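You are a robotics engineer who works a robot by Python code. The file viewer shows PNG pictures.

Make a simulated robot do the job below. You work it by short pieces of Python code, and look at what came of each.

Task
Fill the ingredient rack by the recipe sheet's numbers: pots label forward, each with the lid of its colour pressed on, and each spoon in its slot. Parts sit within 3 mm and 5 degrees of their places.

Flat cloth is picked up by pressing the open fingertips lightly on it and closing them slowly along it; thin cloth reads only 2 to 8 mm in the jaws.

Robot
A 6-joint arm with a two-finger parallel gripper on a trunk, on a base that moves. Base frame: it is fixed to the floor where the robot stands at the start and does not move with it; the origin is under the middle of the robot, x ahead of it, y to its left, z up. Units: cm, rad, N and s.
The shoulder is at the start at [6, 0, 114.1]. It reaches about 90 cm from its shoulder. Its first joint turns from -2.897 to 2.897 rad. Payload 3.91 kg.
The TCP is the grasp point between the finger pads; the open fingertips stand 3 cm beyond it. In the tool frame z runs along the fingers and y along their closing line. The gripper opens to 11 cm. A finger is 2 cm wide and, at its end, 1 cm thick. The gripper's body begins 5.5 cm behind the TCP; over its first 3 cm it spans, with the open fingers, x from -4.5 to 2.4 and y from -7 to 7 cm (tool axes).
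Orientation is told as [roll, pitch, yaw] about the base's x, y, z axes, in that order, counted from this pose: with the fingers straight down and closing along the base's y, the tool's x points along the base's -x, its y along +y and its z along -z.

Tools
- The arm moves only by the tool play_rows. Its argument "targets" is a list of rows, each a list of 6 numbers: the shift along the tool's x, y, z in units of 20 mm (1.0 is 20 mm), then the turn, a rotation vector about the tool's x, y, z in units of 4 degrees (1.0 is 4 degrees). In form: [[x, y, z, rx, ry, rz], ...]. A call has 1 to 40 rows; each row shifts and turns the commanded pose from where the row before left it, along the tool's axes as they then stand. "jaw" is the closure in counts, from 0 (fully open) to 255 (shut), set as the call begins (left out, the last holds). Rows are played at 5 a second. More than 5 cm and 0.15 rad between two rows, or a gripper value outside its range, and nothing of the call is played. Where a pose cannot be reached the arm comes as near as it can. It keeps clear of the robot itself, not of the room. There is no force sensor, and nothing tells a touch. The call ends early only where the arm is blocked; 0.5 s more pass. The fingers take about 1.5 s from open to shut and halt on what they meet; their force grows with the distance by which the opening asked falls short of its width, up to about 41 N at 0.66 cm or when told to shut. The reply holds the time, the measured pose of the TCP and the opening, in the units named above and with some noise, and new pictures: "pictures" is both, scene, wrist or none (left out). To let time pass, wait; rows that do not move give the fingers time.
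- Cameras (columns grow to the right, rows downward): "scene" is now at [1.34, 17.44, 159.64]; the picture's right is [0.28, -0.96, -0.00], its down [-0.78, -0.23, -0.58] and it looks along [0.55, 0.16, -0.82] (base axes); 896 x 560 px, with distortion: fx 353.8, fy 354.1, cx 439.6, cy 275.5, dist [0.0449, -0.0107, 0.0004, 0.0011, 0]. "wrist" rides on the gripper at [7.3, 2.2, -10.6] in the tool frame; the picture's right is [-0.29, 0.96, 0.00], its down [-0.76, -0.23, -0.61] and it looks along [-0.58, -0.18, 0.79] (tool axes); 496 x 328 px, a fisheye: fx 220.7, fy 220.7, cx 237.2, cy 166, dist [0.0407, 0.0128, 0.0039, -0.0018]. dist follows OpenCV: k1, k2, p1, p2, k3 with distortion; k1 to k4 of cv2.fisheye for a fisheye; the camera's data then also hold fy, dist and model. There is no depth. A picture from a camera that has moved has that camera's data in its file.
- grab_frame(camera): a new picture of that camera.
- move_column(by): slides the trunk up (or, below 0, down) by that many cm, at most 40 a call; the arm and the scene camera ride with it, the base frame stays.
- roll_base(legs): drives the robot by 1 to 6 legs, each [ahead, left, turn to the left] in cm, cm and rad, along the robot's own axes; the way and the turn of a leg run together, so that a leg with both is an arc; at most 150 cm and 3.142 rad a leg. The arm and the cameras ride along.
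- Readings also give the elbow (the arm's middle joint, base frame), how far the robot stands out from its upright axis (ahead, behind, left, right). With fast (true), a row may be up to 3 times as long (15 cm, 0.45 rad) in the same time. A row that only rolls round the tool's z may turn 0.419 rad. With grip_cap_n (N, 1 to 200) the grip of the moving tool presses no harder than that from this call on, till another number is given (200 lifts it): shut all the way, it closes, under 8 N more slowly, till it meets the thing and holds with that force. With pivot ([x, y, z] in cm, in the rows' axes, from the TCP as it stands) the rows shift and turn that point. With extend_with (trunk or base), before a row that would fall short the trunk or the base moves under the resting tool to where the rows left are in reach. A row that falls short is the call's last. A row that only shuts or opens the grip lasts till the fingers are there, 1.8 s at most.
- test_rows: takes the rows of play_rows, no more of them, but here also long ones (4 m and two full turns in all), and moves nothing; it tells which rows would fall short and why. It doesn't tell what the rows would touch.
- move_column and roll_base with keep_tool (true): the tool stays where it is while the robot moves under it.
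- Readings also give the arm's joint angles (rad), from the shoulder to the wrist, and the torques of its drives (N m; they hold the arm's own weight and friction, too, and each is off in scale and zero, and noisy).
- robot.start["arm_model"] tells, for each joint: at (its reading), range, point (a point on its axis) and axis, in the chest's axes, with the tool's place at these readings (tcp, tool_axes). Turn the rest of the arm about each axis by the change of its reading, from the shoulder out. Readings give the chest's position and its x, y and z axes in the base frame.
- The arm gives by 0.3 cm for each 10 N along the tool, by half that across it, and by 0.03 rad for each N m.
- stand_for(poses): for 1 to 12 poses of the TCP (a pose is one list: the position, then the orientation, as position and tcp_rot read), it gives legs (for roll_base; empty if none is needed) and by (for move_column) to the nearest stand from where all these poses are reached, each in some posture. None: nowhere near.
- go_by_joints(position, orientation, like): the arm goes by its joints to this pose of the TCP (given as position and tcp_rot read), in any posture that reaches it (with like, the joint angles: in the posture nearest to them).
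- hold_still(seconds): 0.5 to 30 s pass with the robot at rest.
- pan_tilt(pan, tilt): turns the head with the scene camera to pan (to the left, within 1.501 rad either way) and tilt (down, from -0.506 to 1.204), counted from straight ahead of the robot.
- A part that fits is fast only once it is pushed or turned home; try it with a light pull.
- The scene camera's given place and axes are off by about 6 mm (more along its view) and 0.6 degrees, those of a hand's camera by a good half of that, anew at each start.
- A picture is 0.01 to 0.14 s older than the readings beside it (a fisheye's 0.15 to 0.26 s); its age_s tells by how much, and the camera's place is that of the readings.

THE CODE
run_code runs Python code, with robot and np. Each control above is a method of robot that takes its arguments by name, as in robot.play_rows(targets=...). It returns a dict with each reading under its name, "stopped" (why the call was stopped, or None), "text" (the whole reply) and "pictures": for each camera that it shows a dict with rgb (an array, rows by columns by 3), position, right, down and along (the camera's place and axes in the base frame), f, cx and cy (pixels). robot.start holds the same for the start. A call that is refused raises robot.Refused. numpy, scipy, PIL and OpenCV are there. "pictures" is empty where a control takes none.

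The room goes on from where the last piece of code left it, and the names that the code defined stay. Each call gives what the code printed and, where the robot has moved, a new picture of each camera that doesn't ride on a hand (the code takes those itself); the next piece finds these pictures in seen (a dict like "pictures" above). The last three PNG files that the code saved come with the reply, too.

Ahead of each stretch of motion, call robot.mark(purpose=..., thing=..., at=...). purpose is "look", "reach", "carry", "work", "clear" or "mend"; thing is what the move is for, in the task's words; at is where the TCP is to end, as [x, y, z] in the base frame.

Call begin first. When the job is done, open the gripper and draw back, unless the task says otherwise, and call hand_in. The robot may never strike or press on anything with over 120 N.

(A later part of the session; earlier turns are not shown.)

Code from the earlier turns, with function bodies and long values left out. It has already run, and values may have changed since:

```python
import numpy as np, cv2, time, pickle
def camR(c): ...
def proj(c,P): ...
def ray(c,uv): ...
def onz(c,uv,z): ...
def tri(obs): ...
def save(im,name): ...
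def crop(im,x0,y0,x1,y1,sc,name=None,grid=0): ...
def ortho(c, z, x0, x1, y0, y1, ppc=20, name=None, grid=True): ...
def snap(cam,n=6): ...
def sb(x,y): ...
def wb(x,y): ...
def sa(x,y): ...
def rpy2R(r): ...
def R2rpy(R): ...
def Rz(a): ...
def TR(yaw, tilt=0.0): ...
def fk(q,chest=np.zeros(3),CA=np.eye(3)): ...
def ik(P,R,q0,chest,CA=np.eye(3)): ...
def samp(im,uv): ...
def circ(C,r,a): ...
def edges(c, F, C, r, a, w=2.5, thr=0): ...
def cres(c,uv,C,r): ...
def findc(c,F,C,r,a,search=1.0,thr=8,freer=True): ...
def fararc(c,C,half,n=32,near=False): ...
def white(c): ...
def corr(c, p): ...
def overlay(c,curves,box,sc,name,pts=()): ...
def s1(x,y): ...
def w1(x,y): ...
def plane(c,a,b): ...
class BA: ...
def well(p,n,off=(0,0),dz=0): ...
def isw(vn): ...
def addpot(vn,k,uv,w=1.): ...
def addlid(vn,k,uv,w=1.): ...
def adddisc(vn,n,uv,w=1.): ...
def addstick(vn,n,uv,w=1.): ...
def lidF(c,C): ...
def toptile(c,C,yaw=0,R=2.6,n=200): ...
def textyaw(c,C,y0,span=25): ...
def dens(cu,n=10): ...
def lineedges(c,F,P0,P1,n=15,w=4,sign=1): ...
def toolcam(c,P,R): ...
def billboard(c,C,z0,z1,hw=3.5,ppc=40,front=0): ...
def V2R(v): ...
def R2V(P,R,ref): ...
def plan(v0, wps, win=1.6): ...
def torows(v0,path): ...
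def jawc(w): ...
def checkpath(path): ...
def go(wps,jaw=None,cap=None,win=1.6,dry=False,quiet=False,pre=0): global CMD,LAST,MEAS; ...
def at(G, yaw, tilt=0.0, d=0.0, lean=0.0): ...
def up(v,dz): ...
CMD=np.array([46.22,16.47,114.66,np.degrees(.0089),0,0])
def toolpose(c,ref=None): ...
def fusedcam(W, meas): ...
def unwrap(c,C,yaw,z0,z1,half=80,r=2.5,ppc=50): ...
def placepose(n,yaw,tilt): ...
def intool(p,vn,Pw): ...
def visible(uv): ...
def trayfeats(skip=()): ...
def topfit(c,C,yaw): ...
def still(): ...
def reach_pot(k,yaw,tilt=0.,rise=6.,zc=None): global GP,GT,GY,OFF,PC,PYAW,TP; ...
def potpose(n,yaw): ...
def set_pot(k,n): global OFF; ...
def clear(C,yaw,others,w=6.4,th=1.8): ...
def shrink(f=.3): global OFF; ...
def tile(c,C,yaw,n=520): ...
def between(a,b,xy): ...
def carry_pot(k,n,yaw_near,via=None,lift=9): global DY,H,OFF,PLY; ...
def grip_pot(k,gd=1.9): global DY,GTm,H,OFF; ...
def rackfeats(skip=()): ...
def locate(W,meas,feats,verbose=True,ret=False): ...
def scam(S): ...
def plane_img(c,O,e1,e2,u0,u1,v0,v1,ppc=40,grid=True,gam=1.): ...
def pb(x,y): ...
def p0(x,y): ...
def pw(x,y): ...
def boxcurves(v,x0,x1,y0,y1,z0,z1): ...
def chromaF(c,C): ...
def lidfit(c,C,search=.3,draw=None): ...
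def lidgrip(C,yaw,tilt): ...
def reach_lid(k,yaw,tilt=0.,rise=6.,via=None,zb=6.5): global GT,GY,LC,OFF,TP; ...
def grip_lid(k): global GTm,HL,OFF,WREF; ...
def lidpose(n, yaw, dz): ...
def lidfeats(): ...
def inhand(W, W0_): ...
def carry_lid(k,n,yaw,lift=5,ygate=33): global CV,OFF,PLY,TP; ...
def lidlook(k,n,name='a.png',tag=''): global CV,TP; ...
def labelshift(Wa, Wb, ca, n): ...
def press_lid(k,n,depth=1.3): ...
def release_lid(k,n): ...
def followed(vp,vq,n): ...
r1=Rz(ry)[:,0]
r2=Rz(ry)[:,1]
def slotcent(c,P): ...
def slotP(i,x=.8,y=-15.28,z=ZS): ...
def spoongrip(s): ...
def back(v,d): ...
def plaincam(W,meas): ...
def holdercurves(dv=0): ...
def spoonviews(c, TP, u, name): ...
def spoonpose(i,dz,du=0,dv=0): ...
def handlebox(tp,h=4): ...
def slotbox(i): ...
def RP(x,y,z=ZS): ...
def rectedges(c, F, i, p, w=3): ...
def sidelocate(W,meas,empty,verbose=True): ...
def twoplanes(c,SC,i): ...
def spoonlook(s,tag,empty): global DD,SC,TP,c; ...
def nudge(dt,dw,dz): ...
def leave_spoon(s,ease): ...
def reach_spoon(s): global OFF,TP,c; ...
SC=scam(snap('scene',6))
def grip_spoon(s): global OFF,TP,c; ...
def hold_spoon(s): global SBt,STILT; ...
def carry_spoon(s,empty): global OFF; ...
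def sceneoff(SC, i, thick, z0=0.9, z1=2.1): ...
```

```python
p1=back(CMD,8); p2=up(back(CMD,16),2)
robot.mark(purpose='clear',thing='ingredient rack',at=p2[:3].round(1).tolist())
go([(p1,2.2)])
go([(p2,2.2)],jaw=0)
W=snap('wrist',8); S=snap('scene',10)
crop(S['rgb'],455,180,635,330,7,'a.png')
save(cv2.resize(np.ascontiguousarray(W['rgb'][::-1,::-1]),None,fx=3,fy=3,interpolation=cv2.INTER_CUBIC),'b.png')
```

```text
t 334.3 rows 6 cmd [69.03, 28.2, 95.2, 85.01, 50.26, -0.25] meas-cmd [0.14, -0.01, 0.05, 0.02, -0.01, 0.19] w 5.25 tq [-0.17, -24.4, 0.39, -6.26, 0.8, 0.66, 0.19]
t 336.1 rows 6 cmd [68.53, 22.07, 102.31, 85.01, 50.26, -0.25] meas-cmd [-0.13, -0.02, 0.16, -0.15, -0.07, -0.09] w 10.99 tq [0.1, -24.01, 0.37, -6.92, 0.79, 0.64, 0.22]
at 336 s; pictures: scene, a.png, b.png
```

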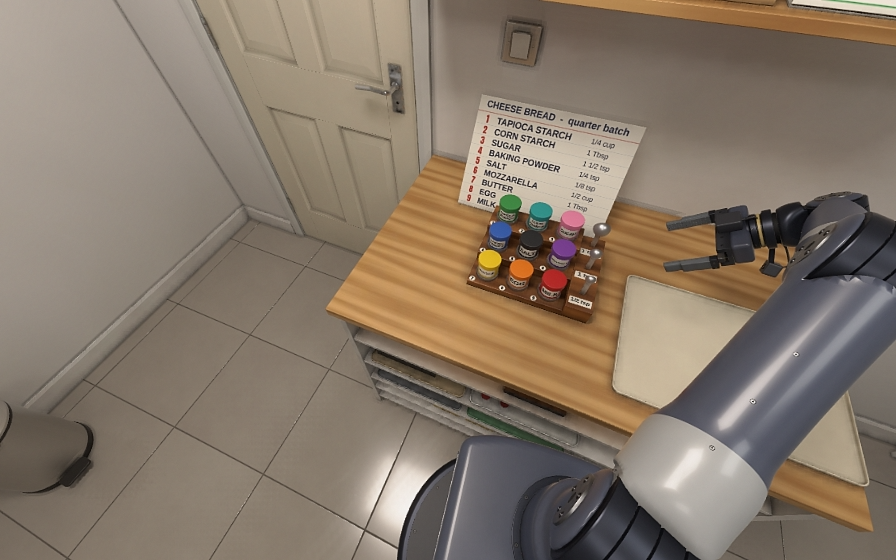

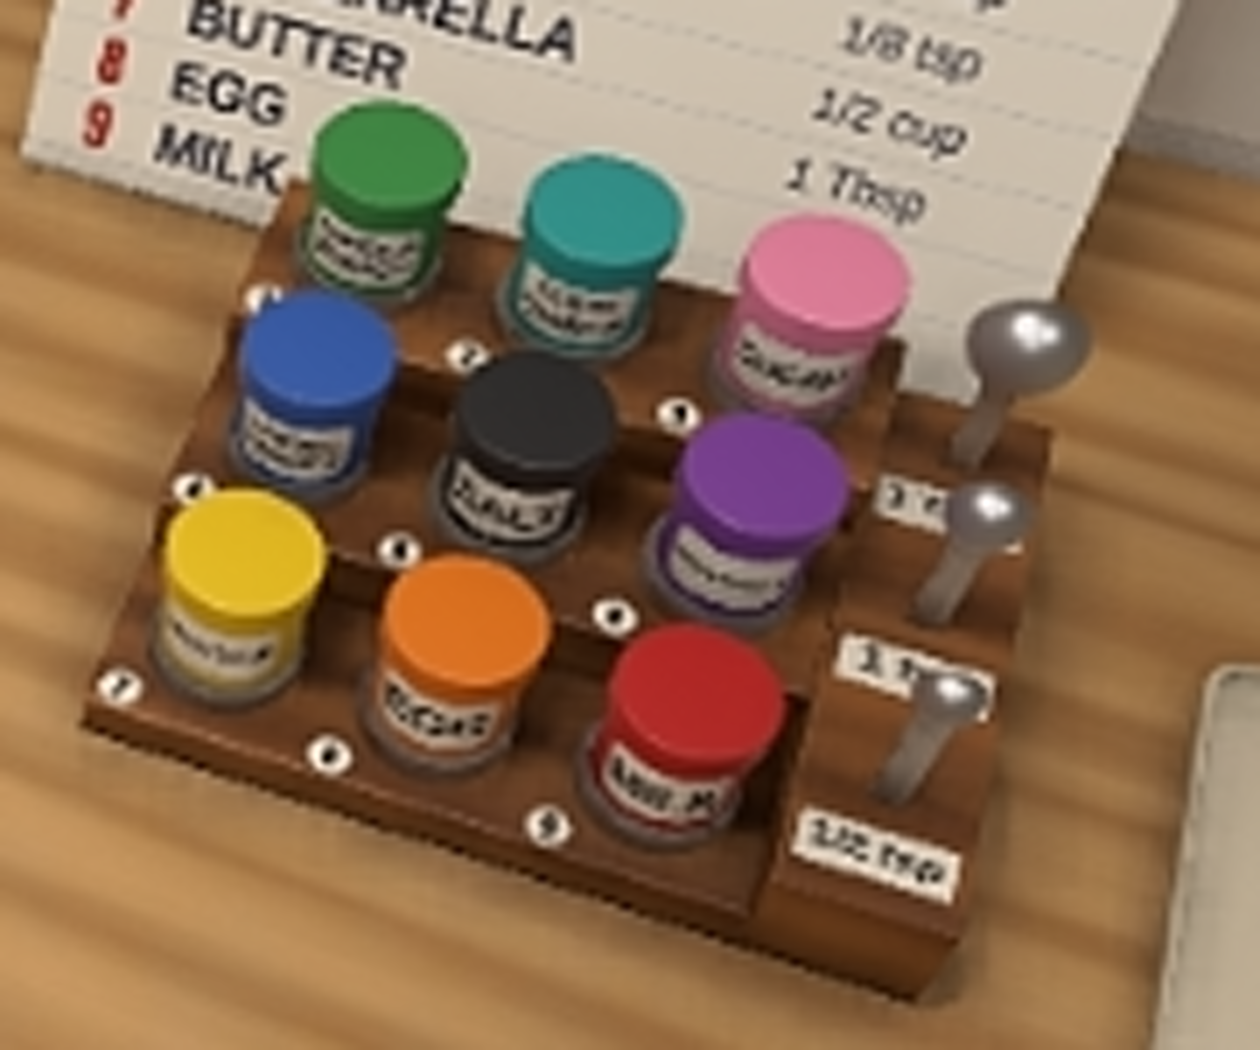

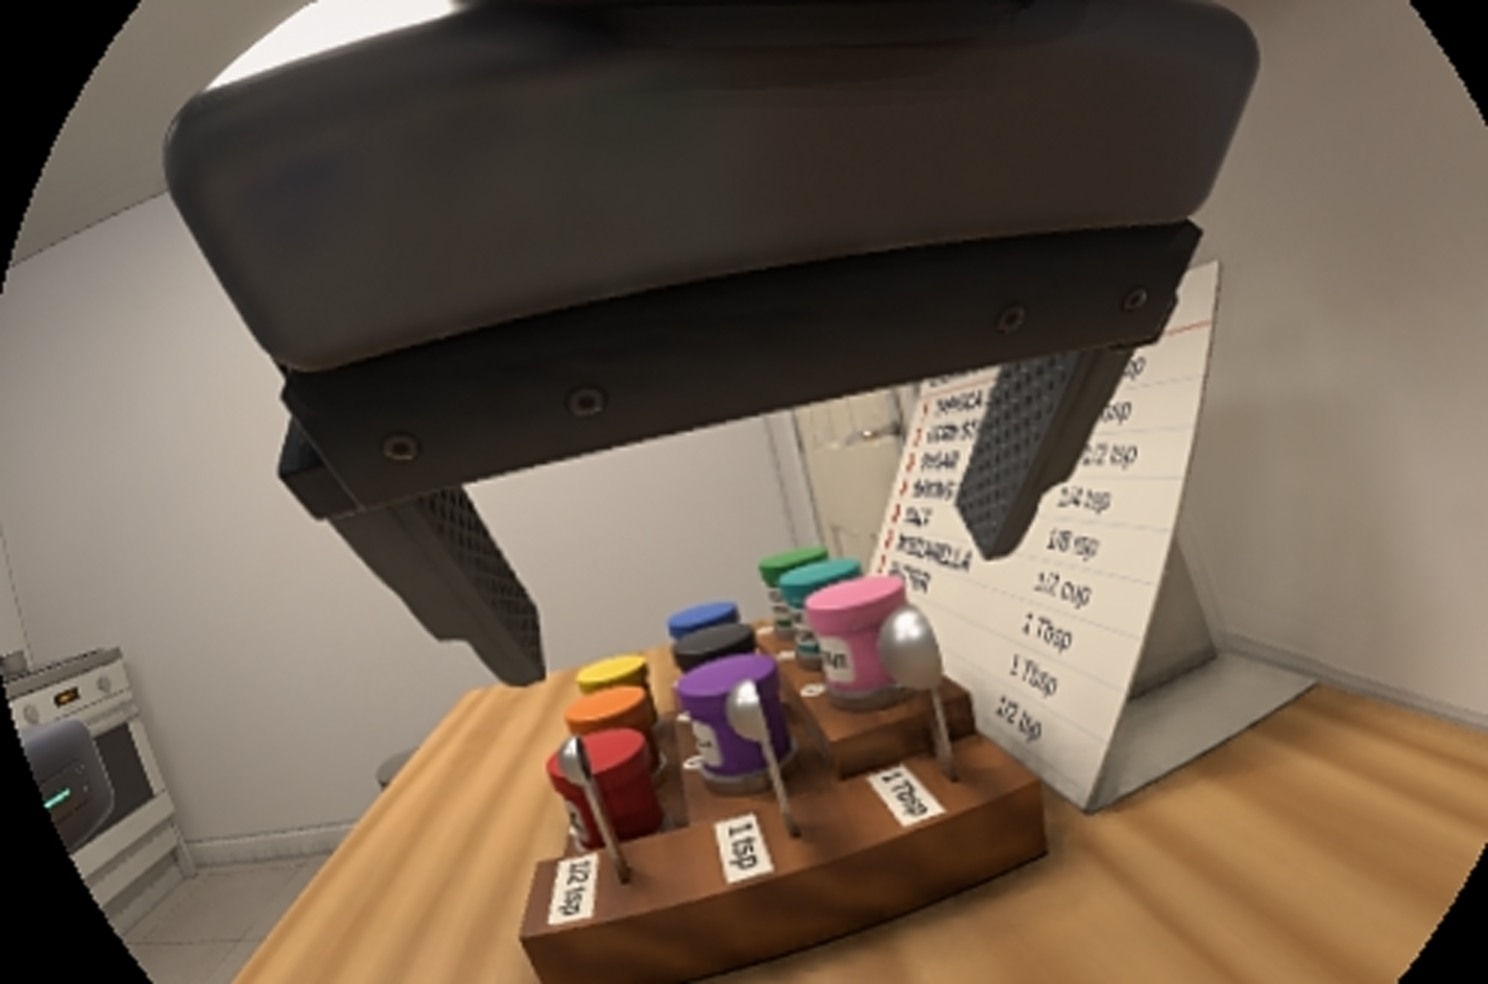

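```python
W=snap('wrist',12); cw=plaincam(W,MEAS); SC=scam(snap('scene',12))
a=plane_img(cw,slotP(0),r1,[0,0,1],-13,13,-2,14,60)
b=np.hstack([plane_img(SC,slotP(i)-r1*.15,-r2,[0,0,1],-4.33,4.33,-1,13,60) for i in (-1,0,1)])
save(a,'a.png'); save(b,'b.png')
```

```text
at 336 s; pictures: a.png, b.png
```

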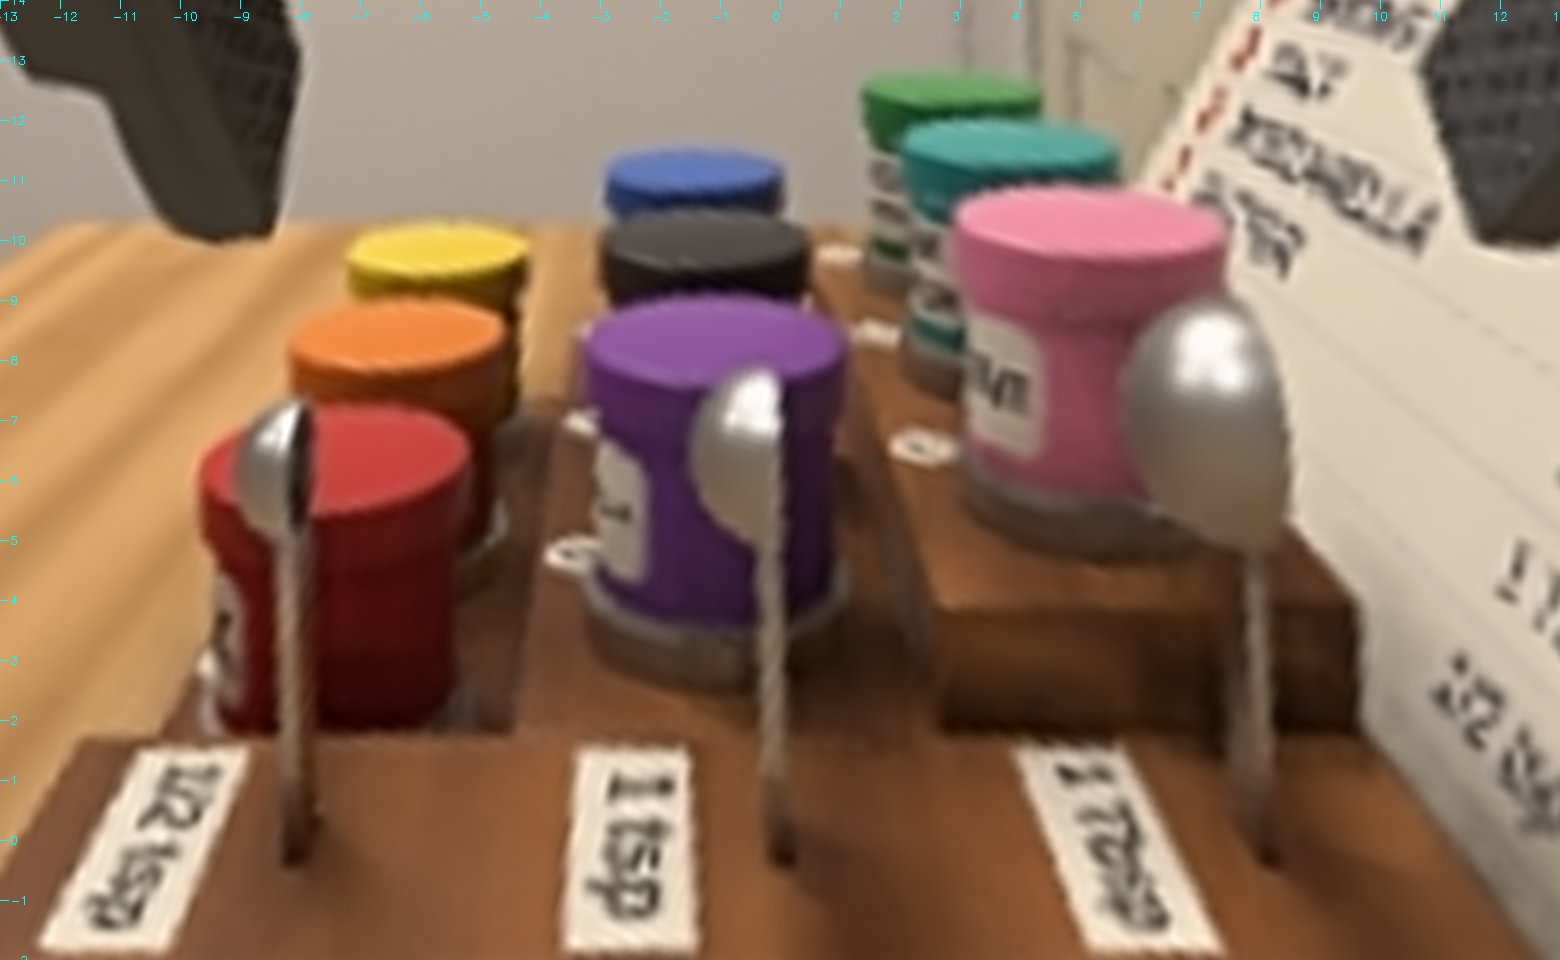

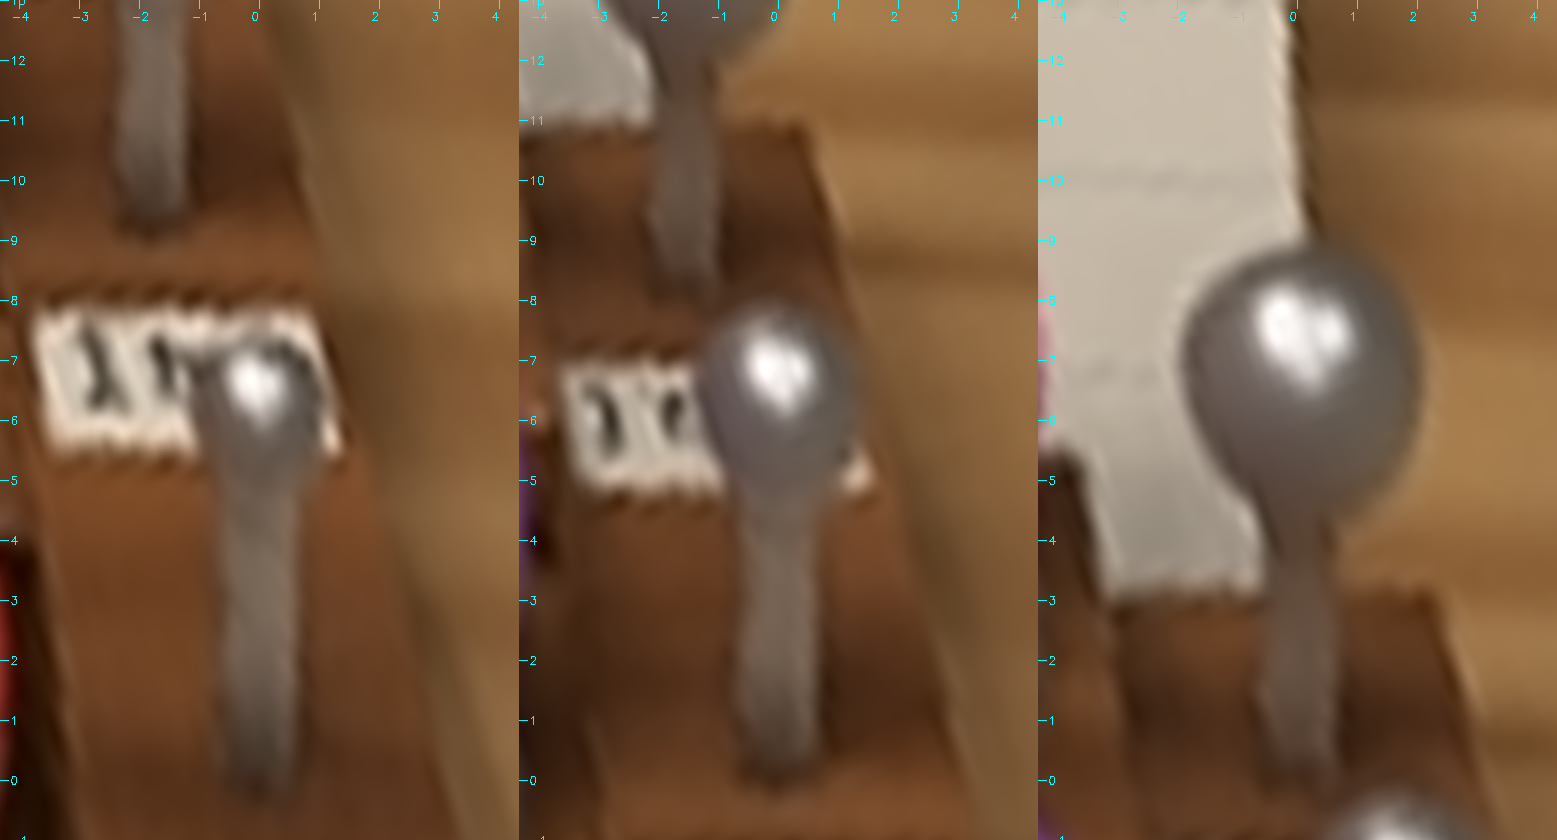

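Request:
hand_in()

```text
Handed in.
```

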